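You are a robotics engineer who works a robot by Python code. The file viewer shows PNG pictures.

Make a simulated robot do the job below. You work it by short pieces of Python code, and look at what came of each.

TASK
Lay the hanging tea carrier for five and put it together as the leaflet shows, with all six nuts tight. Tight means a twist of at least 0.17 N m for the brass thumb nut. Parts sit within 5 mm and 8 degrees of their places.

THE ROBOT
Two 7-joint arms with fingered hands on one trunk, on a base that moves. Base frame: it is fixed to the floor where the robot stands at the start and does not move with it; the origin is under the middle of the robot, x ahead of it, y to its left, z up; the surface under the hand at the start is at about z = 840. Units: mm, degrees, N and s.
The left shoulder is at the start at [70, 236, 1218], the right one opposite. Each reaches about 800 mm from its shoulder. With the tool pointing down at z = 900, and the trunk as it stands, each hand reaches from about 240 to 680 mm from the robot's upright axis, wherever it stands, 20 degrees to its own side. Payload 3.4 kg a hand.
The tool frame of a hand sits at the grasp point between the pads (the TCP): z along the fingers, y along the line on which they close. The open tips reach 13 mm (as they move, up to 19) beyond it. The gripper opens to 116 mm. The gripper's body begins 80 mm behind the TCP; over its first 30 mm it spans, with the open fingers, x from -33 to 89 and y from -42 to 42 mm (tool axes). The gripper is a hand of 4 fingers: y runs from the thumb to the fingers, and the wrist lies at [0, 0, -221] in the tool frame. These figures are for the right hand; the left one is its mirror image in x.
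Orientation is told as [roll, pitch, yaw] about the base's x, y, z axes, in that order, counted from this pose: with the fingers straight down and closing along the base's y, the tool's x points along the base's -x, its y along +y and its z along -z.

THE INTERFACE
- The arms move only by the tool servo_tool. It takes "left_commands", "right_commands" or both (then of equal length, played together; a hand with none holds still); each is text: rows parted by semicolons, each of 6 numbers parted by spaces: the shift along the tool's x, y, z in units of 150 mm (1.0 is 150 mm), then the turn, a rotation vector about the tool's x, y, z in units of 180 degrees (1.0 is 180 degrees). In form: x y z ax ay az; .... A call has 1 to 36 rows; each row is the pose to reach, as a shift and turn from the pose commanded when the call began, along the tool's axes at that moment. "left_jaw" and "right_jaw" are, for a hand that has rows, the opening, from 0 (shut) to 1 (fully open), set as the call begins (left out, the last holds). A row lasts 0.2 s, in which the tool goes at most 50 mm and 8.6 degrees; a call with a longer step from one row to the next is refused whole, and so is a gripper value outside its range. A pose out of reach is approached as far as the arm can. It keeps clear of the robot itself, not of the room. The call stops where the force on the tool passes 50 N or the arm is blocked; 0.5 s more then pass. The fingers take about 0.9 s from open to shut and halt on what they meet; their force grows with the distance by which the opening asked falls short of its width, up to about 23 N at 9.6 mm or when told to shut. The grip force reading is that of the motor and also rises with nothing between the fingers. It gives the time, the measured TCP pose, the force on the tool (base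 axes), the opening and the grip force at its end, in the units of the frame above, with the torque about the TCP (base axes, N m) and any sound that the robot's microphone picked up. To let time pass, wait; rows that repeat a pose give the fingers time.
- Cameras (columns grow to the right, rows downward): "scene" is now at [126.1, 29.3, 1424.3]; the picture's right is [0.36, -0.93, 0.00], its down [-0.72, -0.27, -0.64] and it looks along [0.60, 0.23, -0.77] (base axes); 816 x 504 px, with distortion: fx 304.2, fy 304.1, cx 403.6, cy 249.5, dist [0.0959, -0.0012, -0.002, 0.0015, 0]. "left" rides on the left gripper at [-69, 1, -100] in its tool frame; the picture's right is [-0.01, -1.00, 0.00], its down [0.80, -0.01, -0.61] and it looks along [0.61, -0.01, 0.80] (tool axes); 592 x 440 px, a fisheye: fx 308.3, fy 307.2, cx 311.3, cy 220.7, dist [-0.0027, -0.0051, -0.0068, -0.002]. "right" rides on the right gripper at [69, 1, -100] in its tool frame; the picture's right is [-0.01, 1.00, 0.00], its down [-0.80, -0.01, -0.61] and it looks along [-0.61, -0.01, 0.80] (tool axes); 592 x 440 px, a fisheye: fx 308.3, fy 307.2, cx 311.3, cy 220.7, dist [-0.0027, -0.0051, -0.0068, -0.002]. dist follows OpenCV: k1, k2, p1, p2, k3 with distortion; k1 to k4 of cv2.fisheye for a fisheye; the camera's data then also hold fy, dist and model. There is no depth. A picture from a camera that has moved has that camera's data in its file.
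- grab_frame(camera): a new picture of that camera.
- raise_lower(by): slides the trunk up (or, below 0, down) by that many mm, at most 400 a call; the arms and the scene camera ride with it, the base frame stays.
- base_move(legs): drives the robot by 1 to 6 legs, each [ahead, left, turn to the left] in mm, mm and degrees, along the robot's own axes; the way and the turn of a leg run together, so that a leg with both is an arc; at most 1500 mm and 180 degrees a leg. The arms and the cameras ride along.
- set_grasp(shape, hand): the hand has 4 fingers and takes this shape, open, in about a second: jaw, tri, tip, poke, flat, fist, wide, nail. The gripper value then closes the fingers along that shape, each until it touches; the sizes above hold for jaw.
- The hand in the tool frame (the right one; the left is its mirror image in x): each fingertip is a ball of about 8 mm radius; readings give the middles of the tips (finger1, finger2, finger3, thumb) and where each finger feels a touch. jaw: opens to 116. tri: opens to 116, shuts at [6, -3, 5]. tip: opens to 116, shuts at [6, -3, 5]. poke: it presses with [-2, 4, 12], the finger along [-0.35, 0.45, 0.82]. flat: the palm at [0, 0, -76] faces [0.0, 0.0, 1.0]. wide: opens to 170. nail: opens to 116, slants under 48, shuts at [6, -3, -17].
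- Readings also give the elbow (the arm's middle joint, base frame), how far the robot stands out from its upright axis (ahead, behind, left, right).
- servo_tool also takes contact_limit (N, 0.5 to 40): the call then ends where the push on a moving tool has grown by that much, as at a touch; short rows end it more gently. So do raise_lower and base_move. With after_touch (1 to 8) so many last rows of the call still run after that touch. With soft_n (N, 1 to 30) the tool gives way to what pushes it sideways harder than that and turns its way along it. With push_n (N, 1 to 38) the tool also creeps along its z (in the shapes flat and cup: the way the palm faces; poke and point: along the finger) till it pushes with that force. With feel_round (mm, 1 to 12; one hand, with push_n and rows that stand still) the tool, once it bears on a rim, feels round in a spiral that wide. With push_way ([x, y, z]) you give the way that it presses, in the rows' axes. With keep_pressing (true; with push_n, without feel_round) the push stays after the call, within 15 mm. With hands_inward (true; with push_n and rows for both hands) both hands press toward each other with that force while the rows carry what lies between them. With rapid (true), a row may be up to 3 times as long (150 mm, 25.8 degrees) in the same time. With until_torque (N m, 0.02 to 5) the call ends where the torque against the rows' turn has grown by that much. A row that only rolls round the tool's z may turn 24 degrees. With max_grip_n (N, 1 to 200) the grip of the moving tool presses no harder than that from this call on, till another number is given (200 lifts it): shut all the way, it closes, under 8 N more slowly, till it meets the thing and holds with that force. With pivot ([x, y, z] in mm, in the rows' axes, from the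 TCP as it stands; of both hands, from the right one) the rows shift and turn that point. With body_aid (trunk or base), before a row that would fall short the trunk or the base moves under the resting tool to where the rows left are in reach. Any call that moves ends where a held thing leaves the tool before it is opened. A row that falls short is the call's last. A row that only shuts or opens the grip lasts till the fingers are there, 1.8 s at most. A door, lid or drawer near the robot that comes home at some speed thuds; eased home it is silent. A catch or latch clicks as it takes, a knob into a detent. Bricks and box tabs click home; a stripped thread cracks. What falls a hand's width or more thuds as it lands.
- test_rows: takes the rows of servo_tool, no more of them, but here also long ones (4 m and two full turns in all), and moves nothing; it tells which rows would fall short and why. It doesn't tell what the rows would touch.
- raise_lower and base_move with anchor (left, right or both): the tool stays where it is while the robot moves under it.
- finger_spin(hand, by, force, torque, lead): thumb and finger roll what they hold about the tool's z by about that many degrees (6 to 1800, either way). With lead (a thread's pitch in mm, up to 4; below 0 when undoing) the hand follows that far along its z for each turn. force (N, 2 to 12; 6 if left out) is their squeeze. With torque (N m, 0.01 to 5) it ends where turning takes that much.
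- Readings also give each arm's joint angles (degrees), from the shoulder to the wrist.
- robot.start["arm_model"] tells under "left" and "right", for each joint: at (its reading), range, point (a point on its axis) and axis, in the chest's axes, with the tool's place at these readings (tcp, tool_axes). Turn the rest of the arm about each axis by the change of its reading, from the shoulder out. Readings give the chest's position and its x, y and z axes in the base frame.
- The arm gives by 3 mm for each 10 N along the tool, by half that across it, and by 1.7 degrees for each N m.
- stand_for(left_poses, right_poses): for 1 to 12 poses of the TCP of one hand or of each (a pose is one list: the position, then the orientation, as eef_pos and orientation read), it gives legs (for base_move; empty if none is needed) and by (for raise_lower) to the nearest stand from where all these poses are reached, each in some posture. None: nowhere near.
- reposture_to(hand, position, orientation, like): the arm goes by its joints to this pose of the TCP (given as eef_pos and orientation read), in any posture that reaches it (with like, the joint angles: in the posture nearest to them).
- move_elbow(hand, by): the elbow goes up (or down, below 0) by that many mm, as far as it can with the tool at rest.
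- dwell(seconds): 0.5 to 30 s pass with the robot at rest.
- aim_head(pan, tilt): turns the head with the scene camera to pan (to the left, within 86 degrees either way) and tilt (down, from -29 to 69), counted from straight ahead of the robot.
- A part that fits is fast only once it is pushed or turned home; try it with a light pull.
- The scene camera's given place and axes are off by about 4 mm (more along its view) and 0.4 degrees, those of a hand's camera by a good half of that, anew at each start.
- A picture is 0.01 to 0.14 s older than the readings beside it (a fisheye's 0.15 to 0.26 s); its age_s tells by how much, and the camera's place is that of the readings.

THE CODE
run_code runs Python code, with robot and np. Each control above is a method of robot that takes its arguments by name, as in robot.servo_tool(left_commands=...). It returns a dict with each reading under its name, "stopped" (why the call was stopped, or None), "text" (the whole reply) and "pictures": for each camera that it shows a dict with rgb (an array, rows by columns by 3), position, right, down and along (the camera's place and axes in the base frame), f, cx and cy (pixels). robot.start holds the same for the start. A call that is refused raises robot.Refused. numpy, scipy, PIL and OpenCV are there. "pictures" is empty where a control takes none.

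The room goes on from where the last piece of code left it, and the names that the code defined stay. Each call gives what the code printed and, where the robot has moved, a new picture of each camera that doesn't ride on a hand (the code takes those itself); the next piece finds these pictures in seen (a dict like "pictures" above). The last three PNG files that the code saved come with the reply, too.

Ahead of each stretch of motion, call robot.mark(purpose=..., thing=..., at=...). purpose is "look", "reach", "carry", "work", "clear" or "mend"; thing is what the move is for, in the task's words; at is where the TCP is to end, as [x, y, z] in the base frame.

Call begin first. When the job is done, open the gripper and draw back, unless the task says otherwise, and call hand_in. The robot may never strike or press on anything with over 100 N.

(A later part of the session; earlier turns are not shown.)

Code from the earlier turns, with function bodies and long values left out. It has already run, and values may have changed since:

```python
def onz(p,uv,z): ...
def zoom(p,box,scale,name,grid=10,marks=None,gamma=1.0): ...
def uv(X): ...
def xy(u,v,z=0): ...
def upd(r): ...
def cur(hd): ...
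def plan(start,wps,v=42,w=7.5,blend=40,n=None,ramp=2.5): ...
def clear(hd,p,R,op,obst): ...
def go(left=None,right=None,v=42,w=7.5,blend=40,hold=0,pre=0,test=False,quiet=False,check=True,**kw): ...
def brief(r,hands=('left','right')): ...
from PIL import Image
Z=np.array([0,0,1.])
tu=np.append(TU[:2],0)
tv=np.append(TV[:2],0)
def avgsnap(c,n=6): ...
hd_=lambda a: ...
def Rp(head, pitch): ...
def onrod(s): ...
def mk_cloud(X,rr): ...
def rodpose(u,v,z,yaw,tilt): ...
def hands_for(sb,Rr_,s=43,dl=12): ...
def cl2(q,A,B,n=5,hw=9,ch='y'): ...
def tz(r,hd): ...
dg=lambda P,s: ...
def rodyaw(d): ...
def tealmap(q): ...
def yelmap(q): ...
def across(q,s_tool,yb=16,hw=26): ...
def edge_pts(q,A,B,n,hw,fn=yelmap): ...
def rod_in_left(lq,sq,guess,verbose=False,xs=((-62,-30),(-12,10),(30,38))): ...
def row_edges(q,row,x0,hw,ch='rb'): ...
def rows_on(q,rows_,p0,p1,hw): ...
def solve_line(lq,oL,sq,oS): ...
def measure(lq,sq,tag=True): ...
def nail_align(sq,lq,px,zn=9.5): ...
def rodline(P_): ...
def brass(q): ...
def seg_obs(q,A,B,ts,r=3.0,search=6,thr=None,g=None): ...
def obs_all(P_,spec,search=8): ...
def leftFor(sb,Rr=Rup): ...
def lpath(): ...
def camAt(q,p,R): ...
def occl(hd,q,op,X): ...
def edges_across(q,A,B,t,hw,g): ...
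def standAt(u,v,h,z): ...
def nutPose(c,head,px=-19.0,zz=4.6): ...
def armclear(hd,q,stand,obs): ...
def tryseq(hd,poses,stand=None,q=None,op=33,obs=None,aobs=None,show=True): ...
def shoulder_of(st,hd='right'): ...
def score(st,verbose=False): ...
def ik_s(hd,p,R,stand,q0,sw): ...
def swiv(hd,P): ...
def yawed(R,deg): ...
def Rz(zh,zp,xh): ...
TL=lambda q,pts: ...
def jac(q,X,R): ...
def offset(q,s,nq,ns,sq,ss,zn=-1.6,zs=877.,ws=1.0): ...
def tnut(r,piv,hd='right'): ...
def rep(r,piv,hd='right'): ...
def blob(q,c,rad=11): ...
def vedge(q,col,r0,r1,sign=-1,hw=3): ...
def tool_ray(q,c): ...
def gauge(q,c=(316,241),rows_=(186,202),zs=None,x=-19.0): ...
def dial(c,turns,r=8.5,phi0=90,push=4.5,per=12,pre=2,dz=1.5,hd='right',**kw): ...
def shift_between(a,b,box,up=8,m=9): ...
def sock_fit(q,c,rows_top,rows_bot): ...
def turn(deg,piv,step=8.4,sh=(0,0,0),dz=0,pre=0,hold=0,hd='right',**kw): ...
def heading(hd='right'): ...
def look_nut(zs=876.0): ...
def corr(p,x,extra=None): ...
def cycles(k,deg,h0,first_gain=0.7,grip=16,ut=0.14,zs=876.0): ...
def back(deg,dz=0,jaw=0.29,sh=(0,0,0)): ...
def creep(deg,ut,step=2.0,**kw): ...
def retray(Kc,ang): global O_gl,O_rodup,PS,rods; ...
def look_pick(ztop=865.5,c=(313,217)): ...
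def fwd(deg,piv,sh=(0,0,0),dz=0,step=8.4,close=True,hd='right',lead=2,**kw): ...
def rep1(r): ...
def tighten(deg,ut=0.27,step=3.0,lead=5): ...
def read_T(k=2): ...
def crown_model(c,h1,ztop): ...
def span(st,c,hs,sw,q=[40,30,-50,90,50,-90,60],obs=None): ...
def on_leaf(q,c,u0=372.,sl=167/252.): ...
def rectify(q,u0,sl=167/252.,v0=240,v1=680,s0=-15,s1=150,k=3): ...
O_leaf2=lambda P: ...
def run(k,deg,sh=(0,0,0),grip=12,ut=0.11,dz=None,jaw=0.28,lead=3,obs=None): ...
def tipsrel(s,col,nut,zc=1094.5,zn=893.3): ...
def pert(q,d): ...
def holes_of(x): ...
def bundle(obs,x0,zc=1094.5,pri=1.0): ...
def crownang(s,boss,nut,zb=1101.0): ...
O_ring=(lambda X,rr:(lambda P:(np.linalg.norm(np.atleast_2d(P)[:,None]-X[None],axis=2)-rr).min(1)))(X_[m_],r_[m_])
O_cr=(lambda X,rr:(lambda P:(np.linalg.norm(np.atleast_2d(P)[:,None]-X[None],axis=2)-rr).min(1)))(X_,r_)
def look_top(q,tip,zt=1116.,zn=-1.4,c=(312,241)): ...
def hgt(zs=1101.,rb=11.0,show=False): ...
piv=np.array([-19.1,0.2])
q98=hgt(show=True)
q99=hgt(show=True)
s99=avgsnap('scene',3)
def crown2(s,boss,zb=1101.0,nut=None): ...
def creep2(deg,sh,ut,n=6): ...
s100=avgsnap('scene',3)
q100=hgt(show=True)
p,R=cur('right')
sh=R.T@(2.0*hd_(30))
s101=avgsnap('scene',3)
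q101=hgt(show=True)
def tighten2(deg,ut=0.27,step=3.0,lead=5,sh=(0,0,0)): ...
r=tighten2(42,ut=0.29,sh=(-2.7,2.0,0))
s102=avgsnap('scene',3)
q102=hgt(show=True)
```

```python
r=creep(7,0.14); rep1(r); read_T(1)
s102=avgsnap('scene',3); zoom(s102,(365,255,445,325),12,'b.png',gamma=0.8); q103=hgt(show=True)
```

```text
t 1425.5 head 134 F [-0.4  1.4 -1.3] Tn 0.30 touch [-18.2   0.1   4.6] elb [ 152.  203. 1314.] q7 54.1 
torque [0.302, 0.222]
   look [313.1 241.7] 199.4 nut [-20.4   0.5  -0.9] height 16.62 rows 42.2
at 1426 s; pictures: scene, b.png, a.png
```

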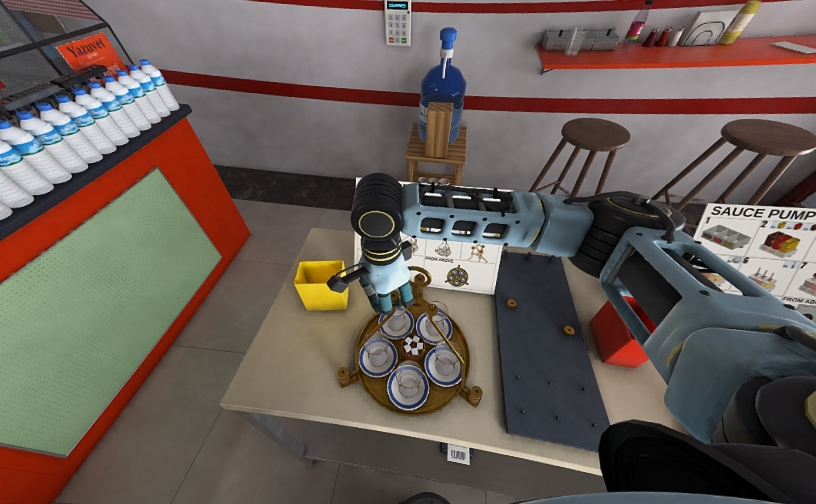

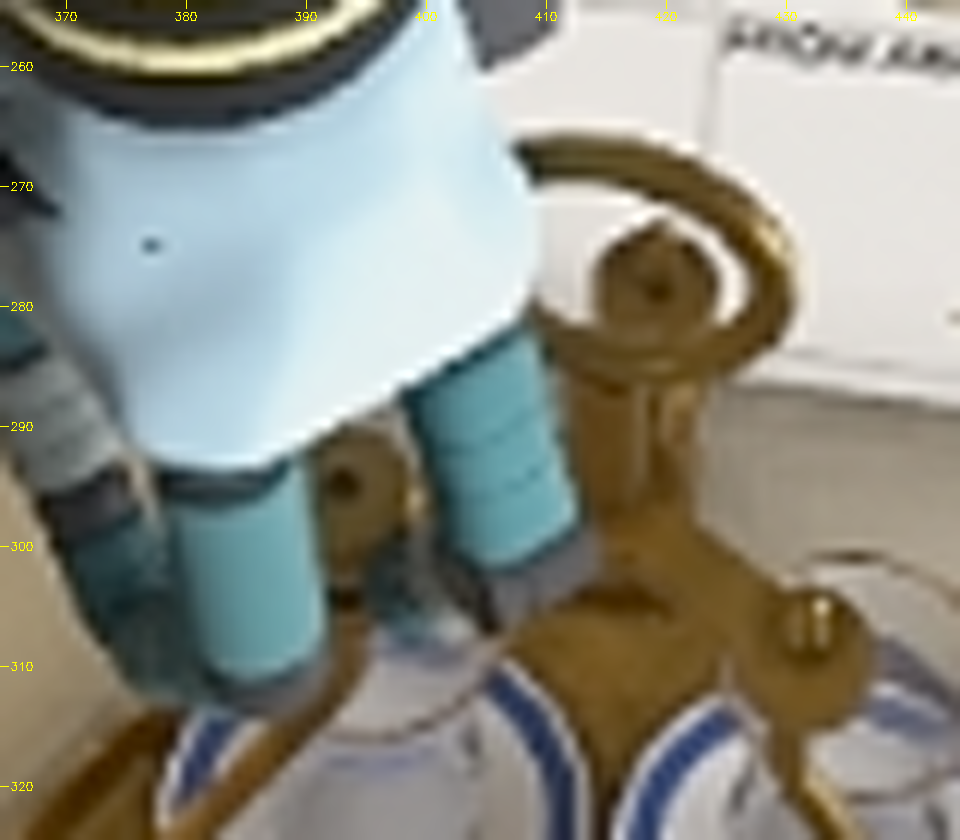

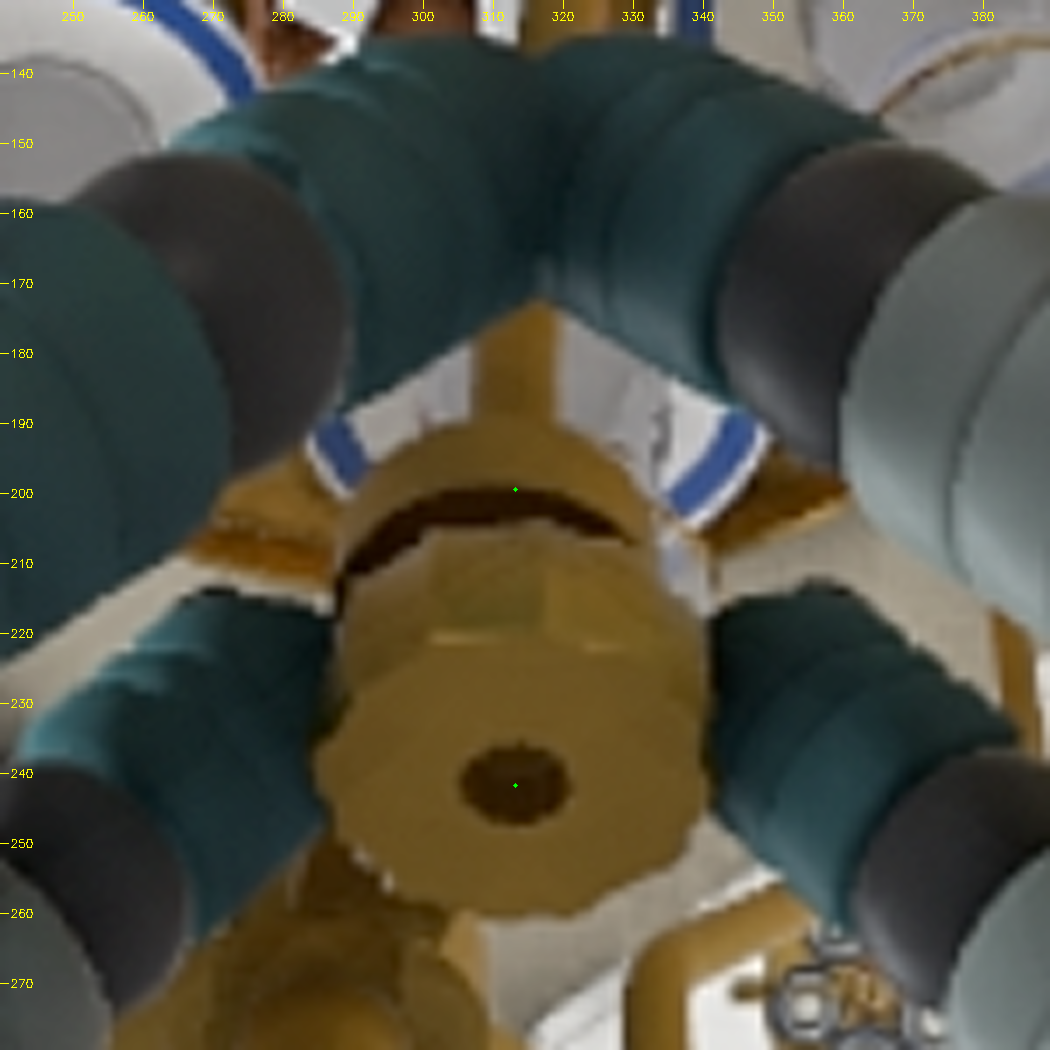

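```python
for nm,s_ in (('s99',s99),('s100',s100),('s101',s101),('s102',s102)):
    print(nm,'right boss',shift_between(s99,s_,(426,302,438,315)),'far boss',shift_between(s99,s_,(418,272,425,283),m=4),'ring',shift_between(s99,s_,(423,266,433,286),m=4),'low right nut',shift_between(s99,s_,(460,380,485,408)))
crown2(s102,{'far':(418.8,278.3),'right':(431.0,309.6)})
print(np.round(uv(onz(s102,(392.7,294.3),1117.5)),1))
# nut facets in the hand pictures
for nm,q_ in (('q98',q98),('q99',q99),('q100',q100),('q102',q102),('q103',q103)):
    h_=blob(q_,blob(q_,(315,242),14)); im=np.asarray(q_['rgb']).astype(float)
    print(nm,np.round(h_,1),'head %.1f'%(np.degrees(np.arctan2(q_['tcp'][1][:,0]@tv,q_['tcp'][1][:,0]@tu))%360))
ims=[zoom(q_,(280,195,350,270),5,'t.png',gamma=0.7) for q_ in (q98,q99,q100,q101,q102,q103)]
Image.fromarray(np.vstack([np.hstack(ims[:3]),np.hstack(ims[3:])])).save('a.png')
```

```text
s99 right boss (array([0., 0.]), 0.99) far boss (array([0., 0.]), 0.99) ring (array([0., 0.]), 1.0) low right nut (array([0., 0.]), 1.0)
s100 right boss (array([-0.1,  0.6]), 0.92) far boss (array([0. , 0.6]), 0.96) ring (array([0. , 0.6]), 0.99) low right nut (array([-0.1,  0.4]), 0.98)
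s101 right boss (array([0. , 0.2]), 0.93) far boss (array([0.4, 0.4]), 0.84) ring (array([0.1, 0.4]), 0.98) low right nut (array([0. , 0.1]), 0.98)
s102 right boss (array([-0.4,  0.9]), 0.91) far boss (array([0.1, 1. ]), 0.95) ring (array([0., 1.]), 0.98) low right nut (array([-0.2,  0.2]), 0.99)
nuts {'left': array([342.5, 371.5]), 'right': array([476.5, 390.9])} tray [170.4 459.1] angle 0.64 crown centre 169.1 459.7 crown angle to tray -6.8 scale 1.015
[ 155.6  499.  1117.5]
q98 [314.7 243. ] head 116.1
q99 [317.4 243.6] head 111.9
q100 [317.8 239. ] head 93.4
q102 [313.7 242.8] head 140.6
q103 [313.1 241.7] head 133.7
at 1426 s; pictures: t.png, a.png
```

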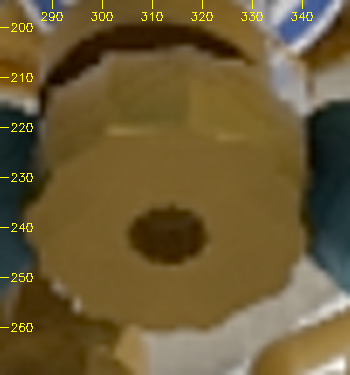

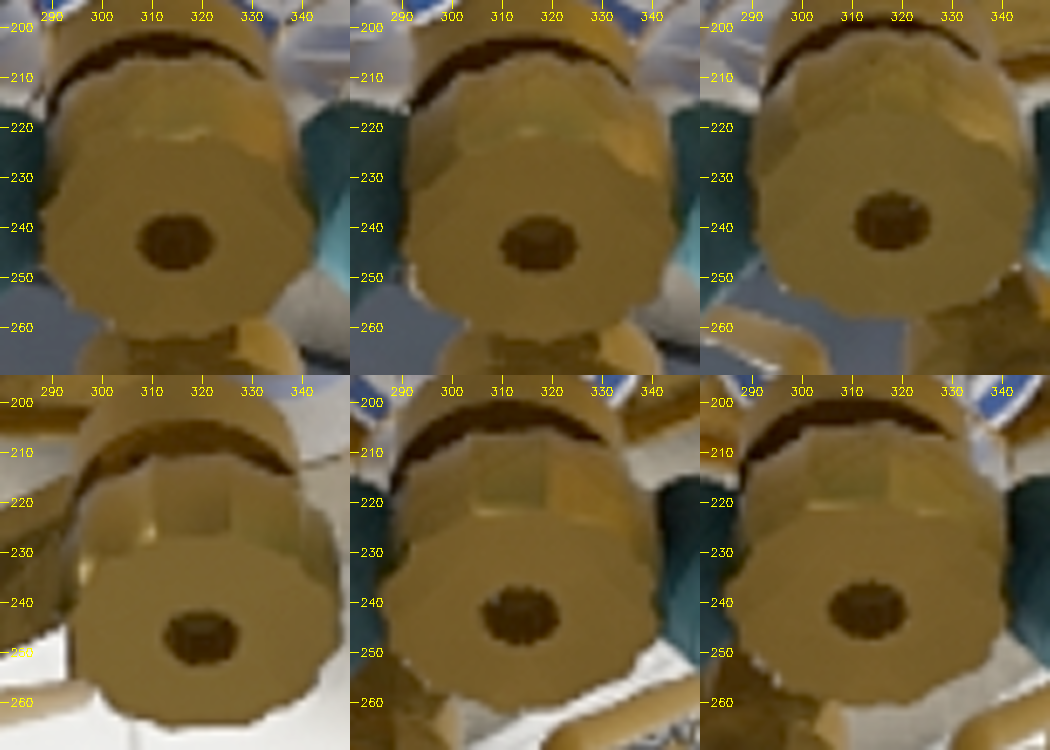

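```python
def set_crown(c,a):
    global O_ring,O_cr
    X_,r_=crown_model(np.array(xy(c[0],c[1],0)),a,1101.0); m_=X_[:,2]>1103
    O_ring=mk_cloud(X_[m_],r_[m_]); O_cr=mk_cloud(X_,r_)
set_crown((169.5,459.7),-6.0)
print(np.round(uv(np.array([432.4,525.3,1166.4])),1),np.round(uv(np.array([431.5,526.3,1166.4])),1))
p,R=cur('right'); RC=np.array(xy(169.0,459.9,1167)); Rr=Rp(84,0)
wpsR=[(p+55*Z+4*hd_(134),Rp(125,0)),(np.array(xy(155,485,1212)),Rp(100,0)),(RC+45*Z,Rr),(RC,Rr)]
pl=plan((p,R),wpsR,v=30,w=8,blend=18); print(len(pl))
q=tryseq('right',pl,op=32,obs=[O_ring],aobs=[O_cr])
```

```text
[ 170.4  458.3 1166.4] [ 169.6  459.4 1166.4]
11
[ 141.  511. 1123.] [ 70  35 -76 107  76 -97  55] 0.0 hand [13] arm [107] elb [ 157.  208. 1314.]
[ 140.  512. 1140.] [ 72  34 -75 108  77 -99  59] 0.0 hand [22] arm [120] elb [ 158.  211. 1320.]
[ 140.  511. 1169.] [  74   34  -72  109   80 -102   64] 0.0 hand [14] arm [143] elb [ 161.  213. 1331.]
[ 143.  505. 1183.] [  75   35  -71  109   82 -104   71] 0.0 hand [8] arm [156] elb [ 162.  209. 1336.]
[ 148.  497. 1196.] [  76   37  -69  110   83 -105   78] 0.0 hand [6] arm [167] elb [ 163.  202. 1341.]
[ 153.  488. 1206.] [  76   38  -68  110   84 -106   85] 0.0 hand [10] arm [176] elb [ 163.  195. 1344.]
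[ 160.  477. 1212.] [  76   40  -67  111   85 -107   91] 0.0 hand [15] arm [184] elb [ 162.  185. 1346.]
[ 166.  466. 1210.] [  76   43  -66  112   85 -107   98] 0.0 hand [18] arm [186] elb [ 160.  173. 1346.]
[ 169.  460. 1190.] [  73   44  -67  113   83 -105   99] 0.0 hand [13] arm [171] elb [ 157.  164. 1338.]
[ 169.  460. 1173.] [  72   45  -68  113   81 -103   99] 0.0 hand [12] arm [156] elb [ 156.  162. 1332.]
[ 169.  460. 1167.] [  71   45  -69  113   80 -102   99] 0.0 hand [12] arm [151] elb [ 155.  161. 1330.]
at 1426 s; pictures: none, as the robot has not moved
```

```python
wpsR=[(p+92*Z+3*hd_(134),Rp(108,0)),(RC+48*Z,Rr),(RC,Rr)]
pl=plan((p,R),wpsR,v=32,w=8,blend=18)
print([int(clear('right',a,b,32,[O_ring])[0]) for a,b in pl])
robot.mark(purpose='reach',thing='crown ring (to turn the crown straight)',at=[float(x) for x in RC])
r=go(right=wpsR,v=32,w=8,blend=18,pre=2,right_jaw=0.275)
q104=avgsnap('right',4); s104=avgsnap('scene',4)
zoom(q104,(200,30,420,290),4,'a.png',gamma=0.8); zoom(s104,(375,245,455,325),12,'b.png',gamma=0.8)
```

```text
[12, 21, 12, 14, 19, 14, 15, 19, 12, 12, 12]
right pos [431.1, 525.7, 1166.8] rpy [-0.2, -0.4, -88.1] F [-0.1, 1.4, 0.8] T [0.01, -0.02, -0.03] w 31.9 gf 0.0 q [78, 47, -76, 114, 84, -98, 100]
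  t 1429.7 chest z 1388.1 []
at 1430 s; pictures: scene, a.png, b.png
```

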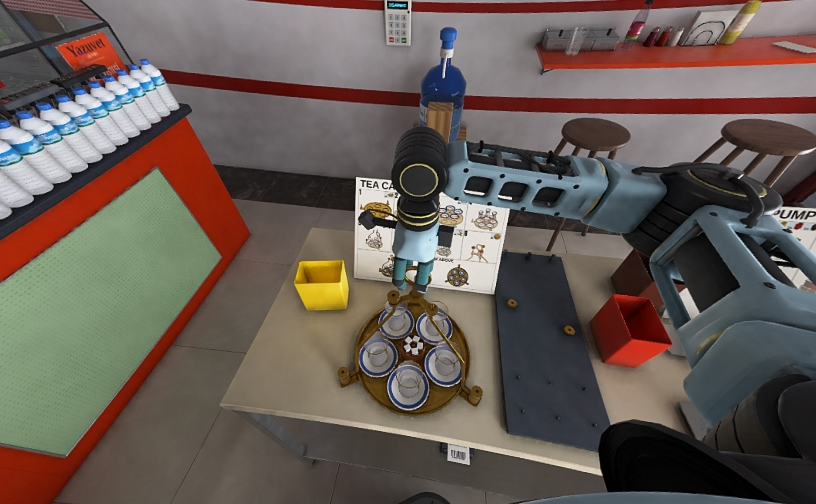

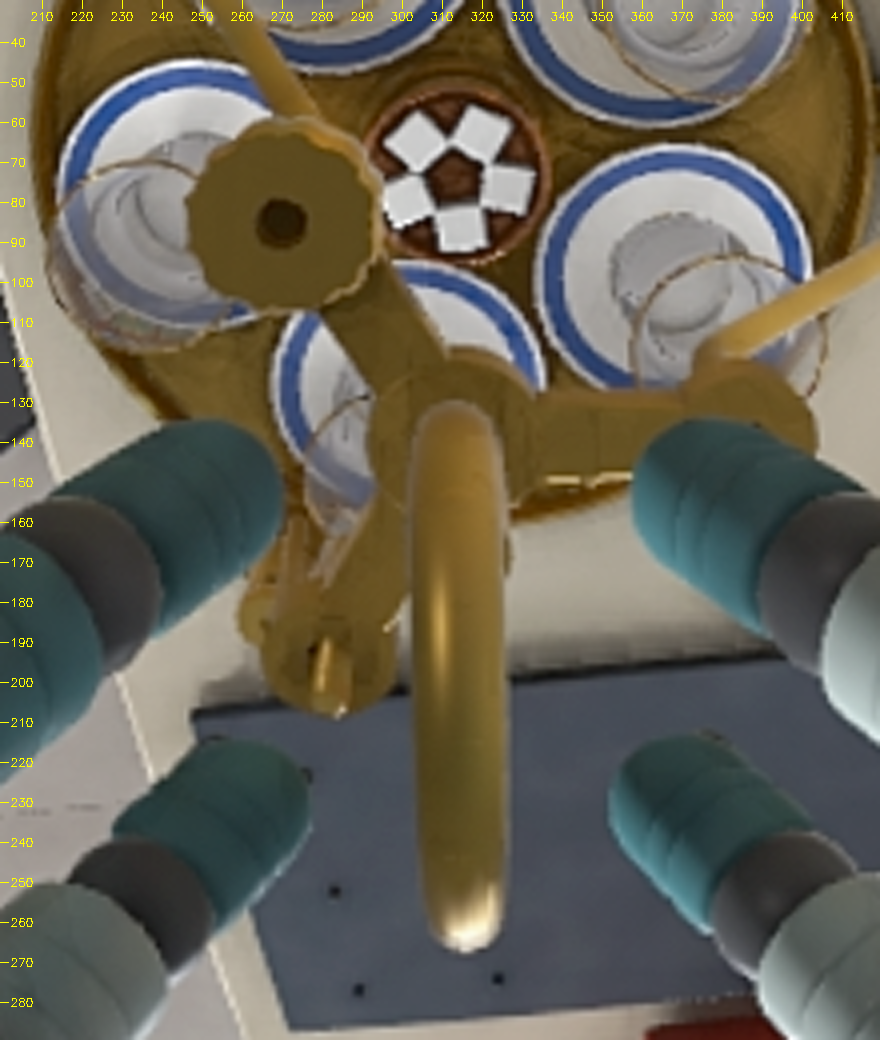

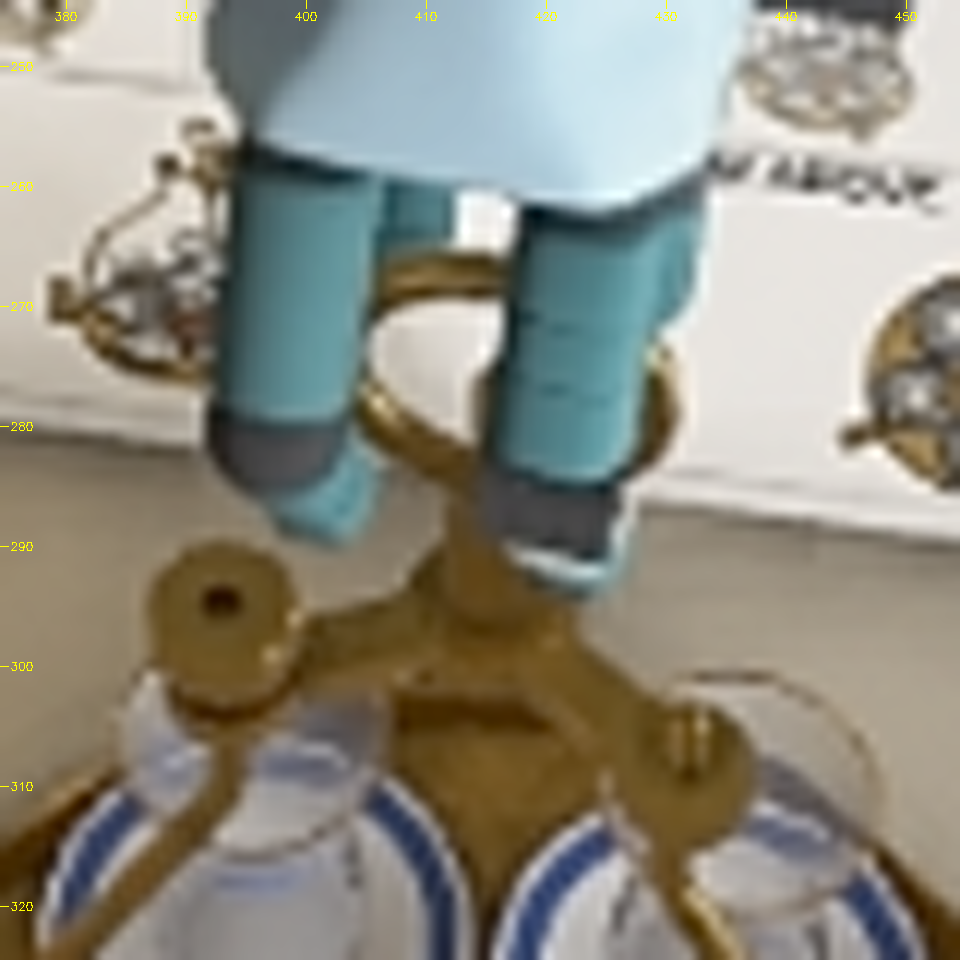

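```python
robot.mark(purpose='work',thing='crown (turn it straight)',at=[431.1,525.7,1166.8])
piv=np.array([0.,0.])
a=[0.1,0.2,0.3,0.4,0.5,1.5,3,5,7,9,10.5,11.5]
s='; '.join('0 0 0 0 0 %.5f'%(-x/180) for x in a)
r=robot.servo_tool(right_commands=s,until_torque=0.5,max_grip_n=200,right_jaw=0.0); upd(r); brief(r,('right',)); print(heading())
q105=avgsnap('right',4); s105=avgsnap('scene',4)
zoom(q105,(200,30,420,290),4,'a.png',gamma=0.8); zoom(s105,(375,245,455,325),12,'b.png',gamma=0.8)
```

```text
right pos [429.7, 528.1, 1165.7] rpy [0.1, -0.4, -80.1] F [-1.1, 4.0, 0.1] T [0.08, -0.01, -0.26] w 2.1 gf 22.7 q [78, 47, -76, 114, 84, -98, 92]
  t 1432.6 chest z 1387.4 ['right_touch: [[18.6, 7.3, 4.6], [-21.4, -0.5, 1.5], -, [19.1, -0.6, 2.9]]', 'stopped in row 12 (right hand): the torque grew by the amount asked; the commanded pose is now the measured one']
91.69999999999999
at 1433 s; pictures: scene, a.png, b.png
```

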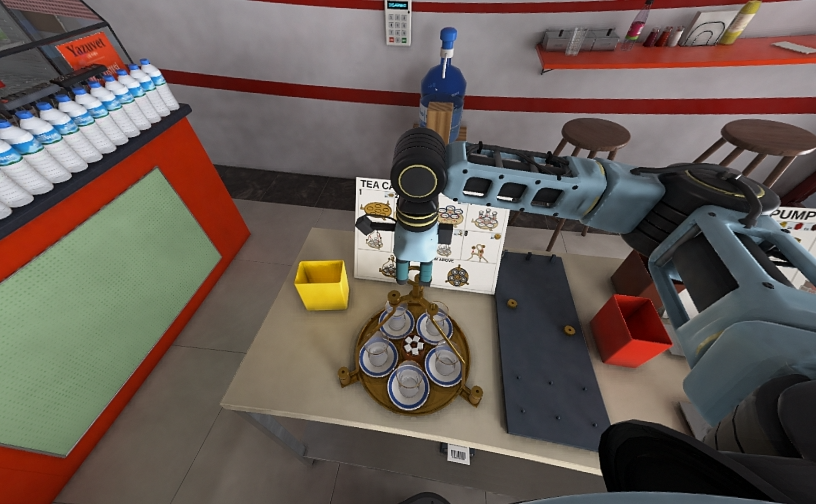

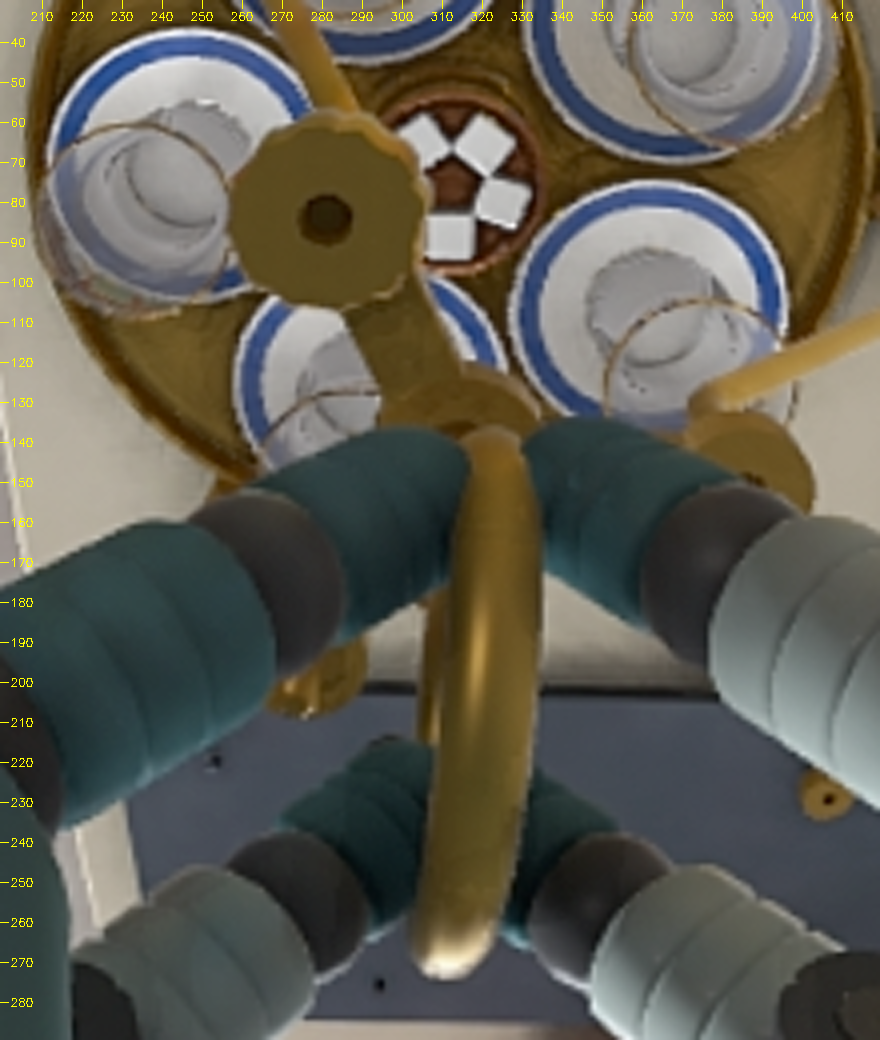

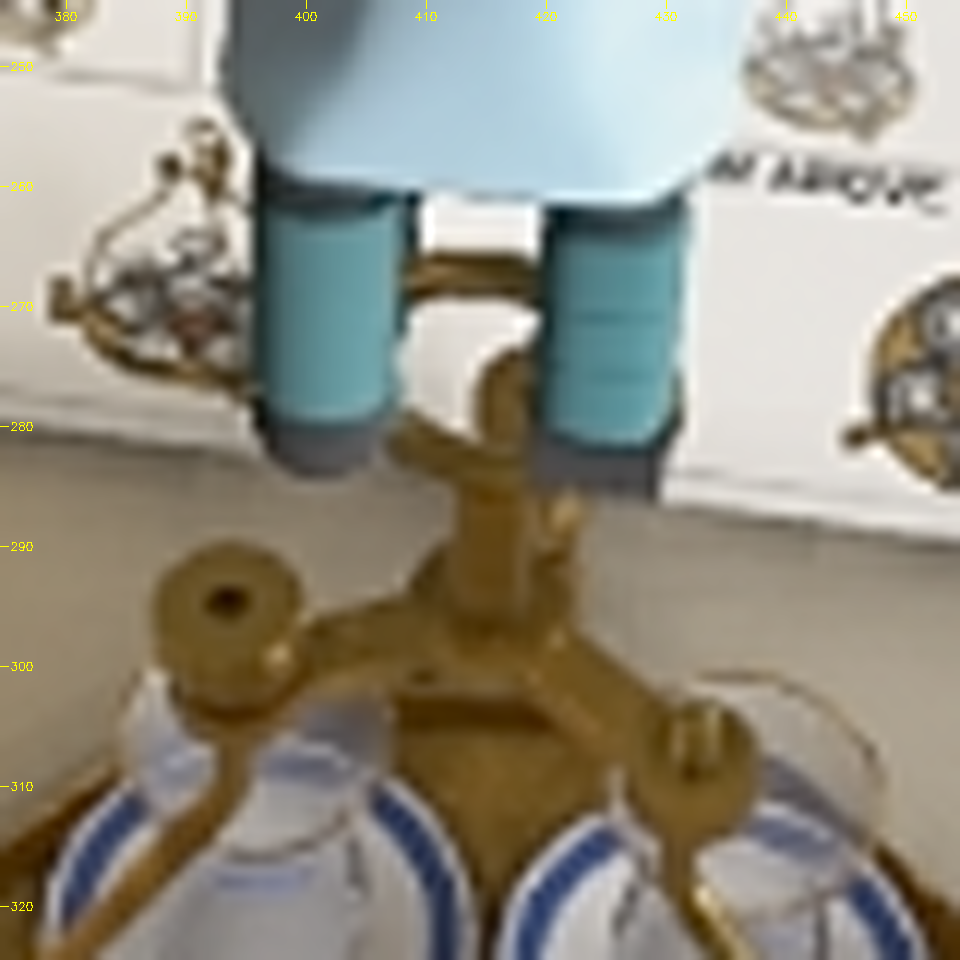

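```python
print(shift_between(s104,s105,(426,302,438,315)),shift_between(s104,s105,(386,288,400,300)),shift_between(s104,s105,(460,380,485,408)))
a=np.arange(1,9)*0.75
s='; '.join('%.5f 0 0 0 0 %.5f'%(-2.5*min(1,(i+1)/2)/150,-x/180) for i,x in enumerate(a))
r=robot.servo_tool(right_commands=s,until_torque=0.32); upd(r); brief(r,('right',)); print(heading())
q106=avgsnap('right',4); s106=avgsnap('scene',4)
print(shift_between(s104,s106,(426,302,438,315)),shift_between(s104,s106,(386,288,400,300)),shift_between(s104,s106,(460,380,485,408)))
zoom(q106,(200,30,420,290),4,'a.png',gamma=0.8); zoom(s106,(375,245,455,325),12,'b.png',gamma=0.8)
```

```text
(array([ 0.6, -0.1]), 0.96) (array([0.5, 0. ]), 0.95) (array([0.2, 0.1]), 0.99)
right pos [429.8, 527.9, 1165.7] rpy [0.0, -0.2, -78.8] F [-1.8, 6.7, 1.1] T [-0.03, 0.0, -0.4] w 2.7 gf 22.7 q [78, 47, -76, 114, 84, -98, 91]
  t 1433.9 chest z 1387.3 ['right_touch: [[18.3, 8.3, 4.2], [-21.1, -0.9, 1.0], [-22.5, -2.5, 5.4], [19.3, -0.6, 1.7]]', 'stopped in row 4 (right hand): the torque grew by the amount asked; the commanded pose is now the measured one']
93.0
(array([ 1.2, -0.1]), 0.94) (array([1., 0.]), 0.93) (array([0.6, 0.1]), 0.98)
at 1434 s; pictures: scene, a.png, b.png
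```

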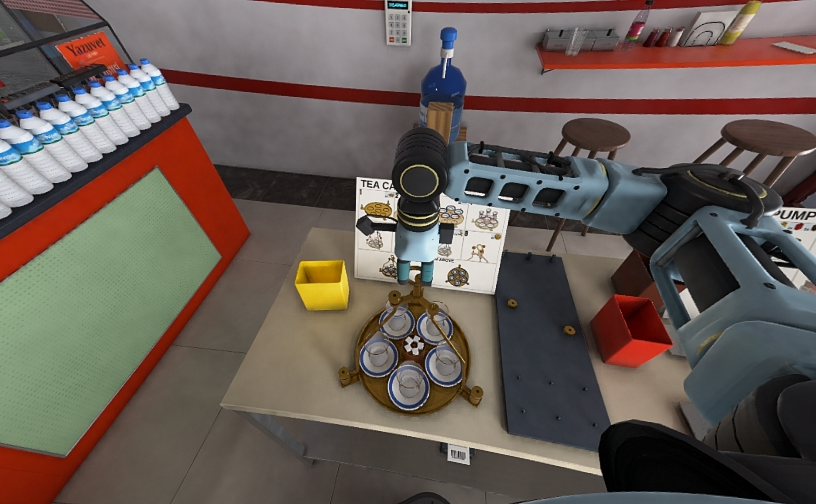

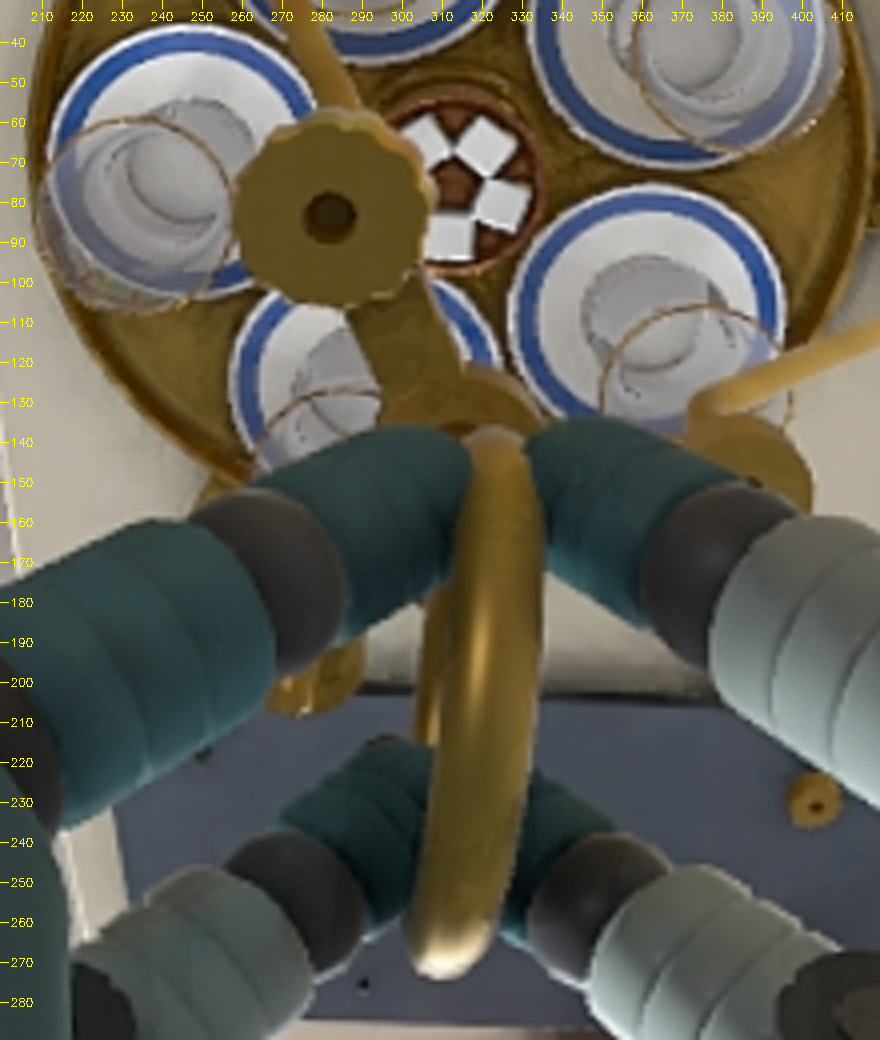

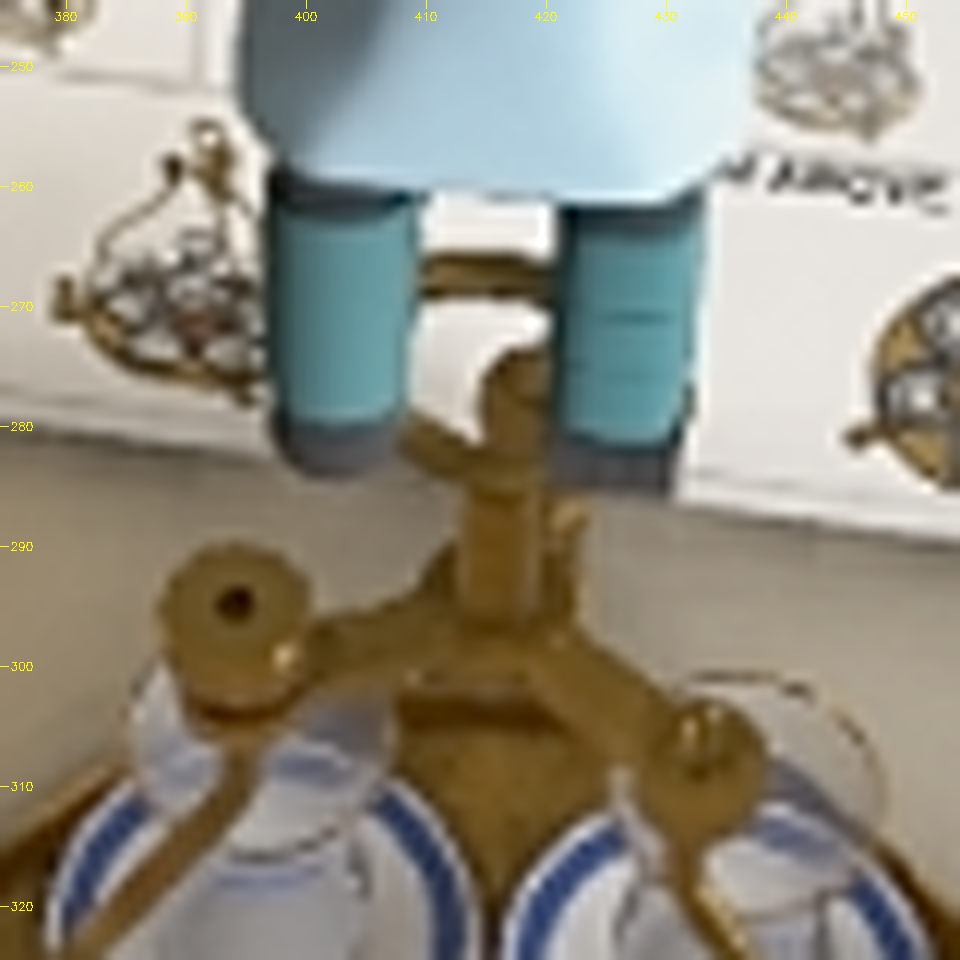

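```python
p3,R3=q103['tcp']; N1=p3+R3@np.array([-19.1,0.2,4.6]); print(np.round(uv(N1),1))
p,R=cur('right')
pe,Re=nutPose(N1,104)
wpsR=[(p+48*Z,Rp(90,0)),(pe+92*Z+3*hd_(110),Rp(104,0)),(pe+25*Z+1*hd_(110),Re),(pe,Re)]
pl=plan((p,R),wpsR,v=32,w=8,blend=18)
print([int(clear('right',a,b,32,[O_ring])[0]) for a,b in pl])
robot.mark(purpose='mend',thing='left top nut (slacken it to set the crown straight)',at=[float(x) for x in pe])
r=go(right=wpsR,v=32,w=8,blend=18,pre=2,right_jaw=0.275)
piv=np.array([-19.1,0.2])
q107=hgt(show=True); s107=avgsnap('scene',4); zoom(s107,(375,245,455,325),12,'b.png',gamma=0.8)
print(shift_between(s104,s107,(426,302,438,315)),shift_between(s104,s107,(460,380,485,408)))
```

```text
[ 154.2  496.9 1112.1]
[7, 10, 19, 17, 20, 10, 13, 13, 8]
right pos [404.0, 576.8, 1116.7] rpy [-0.2, -0.1, -67.0] F [-0.5, -0.3, -0.2] T [0.0, 0.04, 0.02] w 33.2 gf 0.0 q [74, 36, -81, 106, 78, -93, 83]
  t 1438.3 chest z 1387.3 []
   look [308.7 236.9] 196.6 nut [-18.8  -1.4   0.5] height 15.22 rows 40.3
(array([0.5, 0. ]), 0.94) (array([0.1, 0.1]), 0.99)
at 1438 s; pictures: scene, a.png, b.png
```

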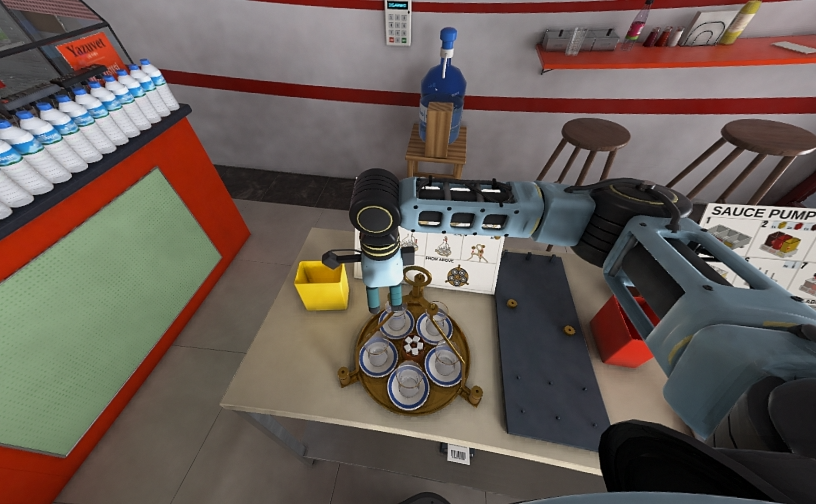

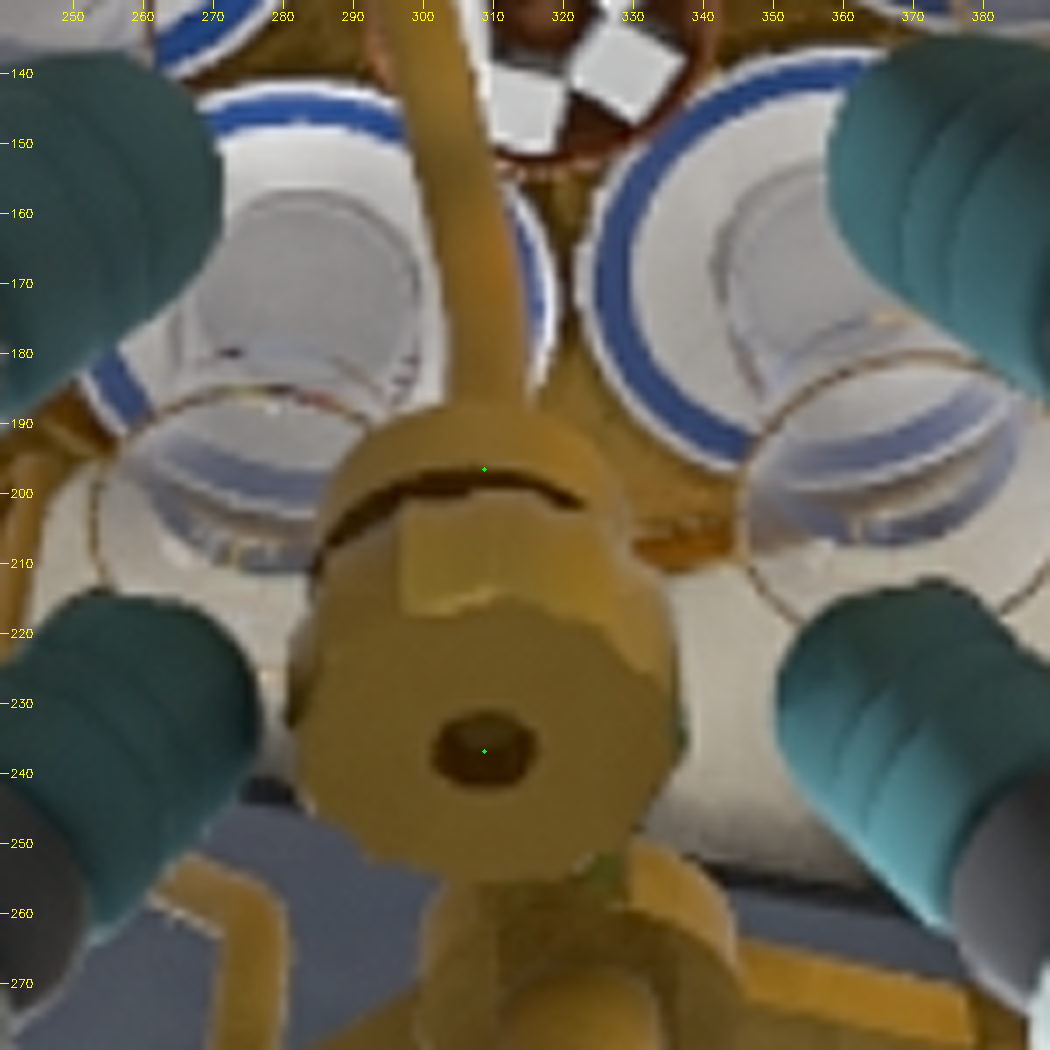

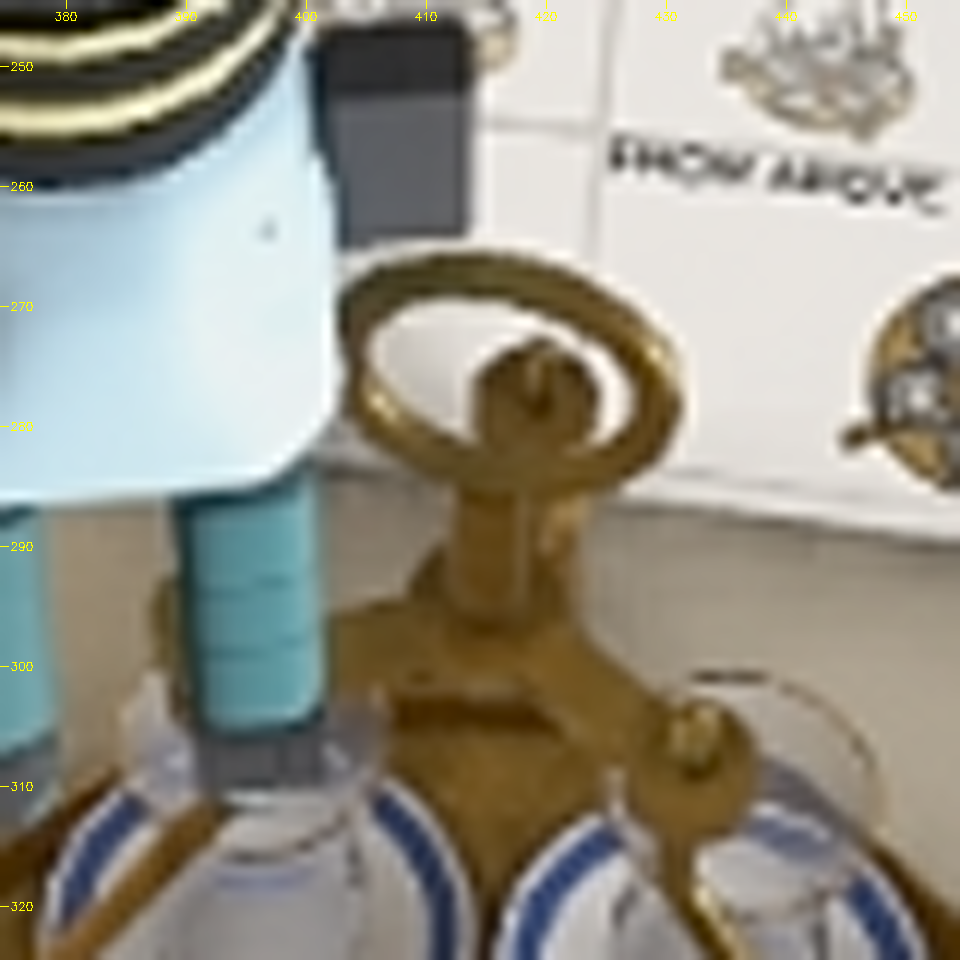

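```python
a=np.r_[0.1*np.arange(1,6),2,5,9,14,20,27,34,41,48,55,62,68,71]
s='; '.join('%.5f %.5f %.5f 0 0 %.5f'%(0,-2.2/150,1.5/150,-x/180) for x in a)
r=robot.servo_tool(right_commands=s,pivot=[float(piv[0]),float(piv[1]),0.0],until_torque=0.5,max_grip_n=200,right_jaw=0.0); upd(r); rep1(r)
q108=hgt(show=True); s108=avgsnap('scene',4); zoom(s108,(375,245,455,325),12,'b.png',gamma=0.8)
print(shift_between(s104,s108,(426,302,438,315)),shift_between(s104,s108,(460,380,485,408)))
```

```text
t 1442.8 head 175 F [1.7 4.  1.3] Tn -0.39 touch [-20.7  -1.3   7.2] elb [ 159.  189. 1335.] q7 15.5 
   look [315.6 247.6] 203.7 nut [-20.8   1.6  -4.2] height 17.15 rows 43.9
(array([ 1. , -1.6]), 0.84) (array([0.5, 0. ]), 0.98)
at 1443 s; pictures: scene, a.png, b.png
```

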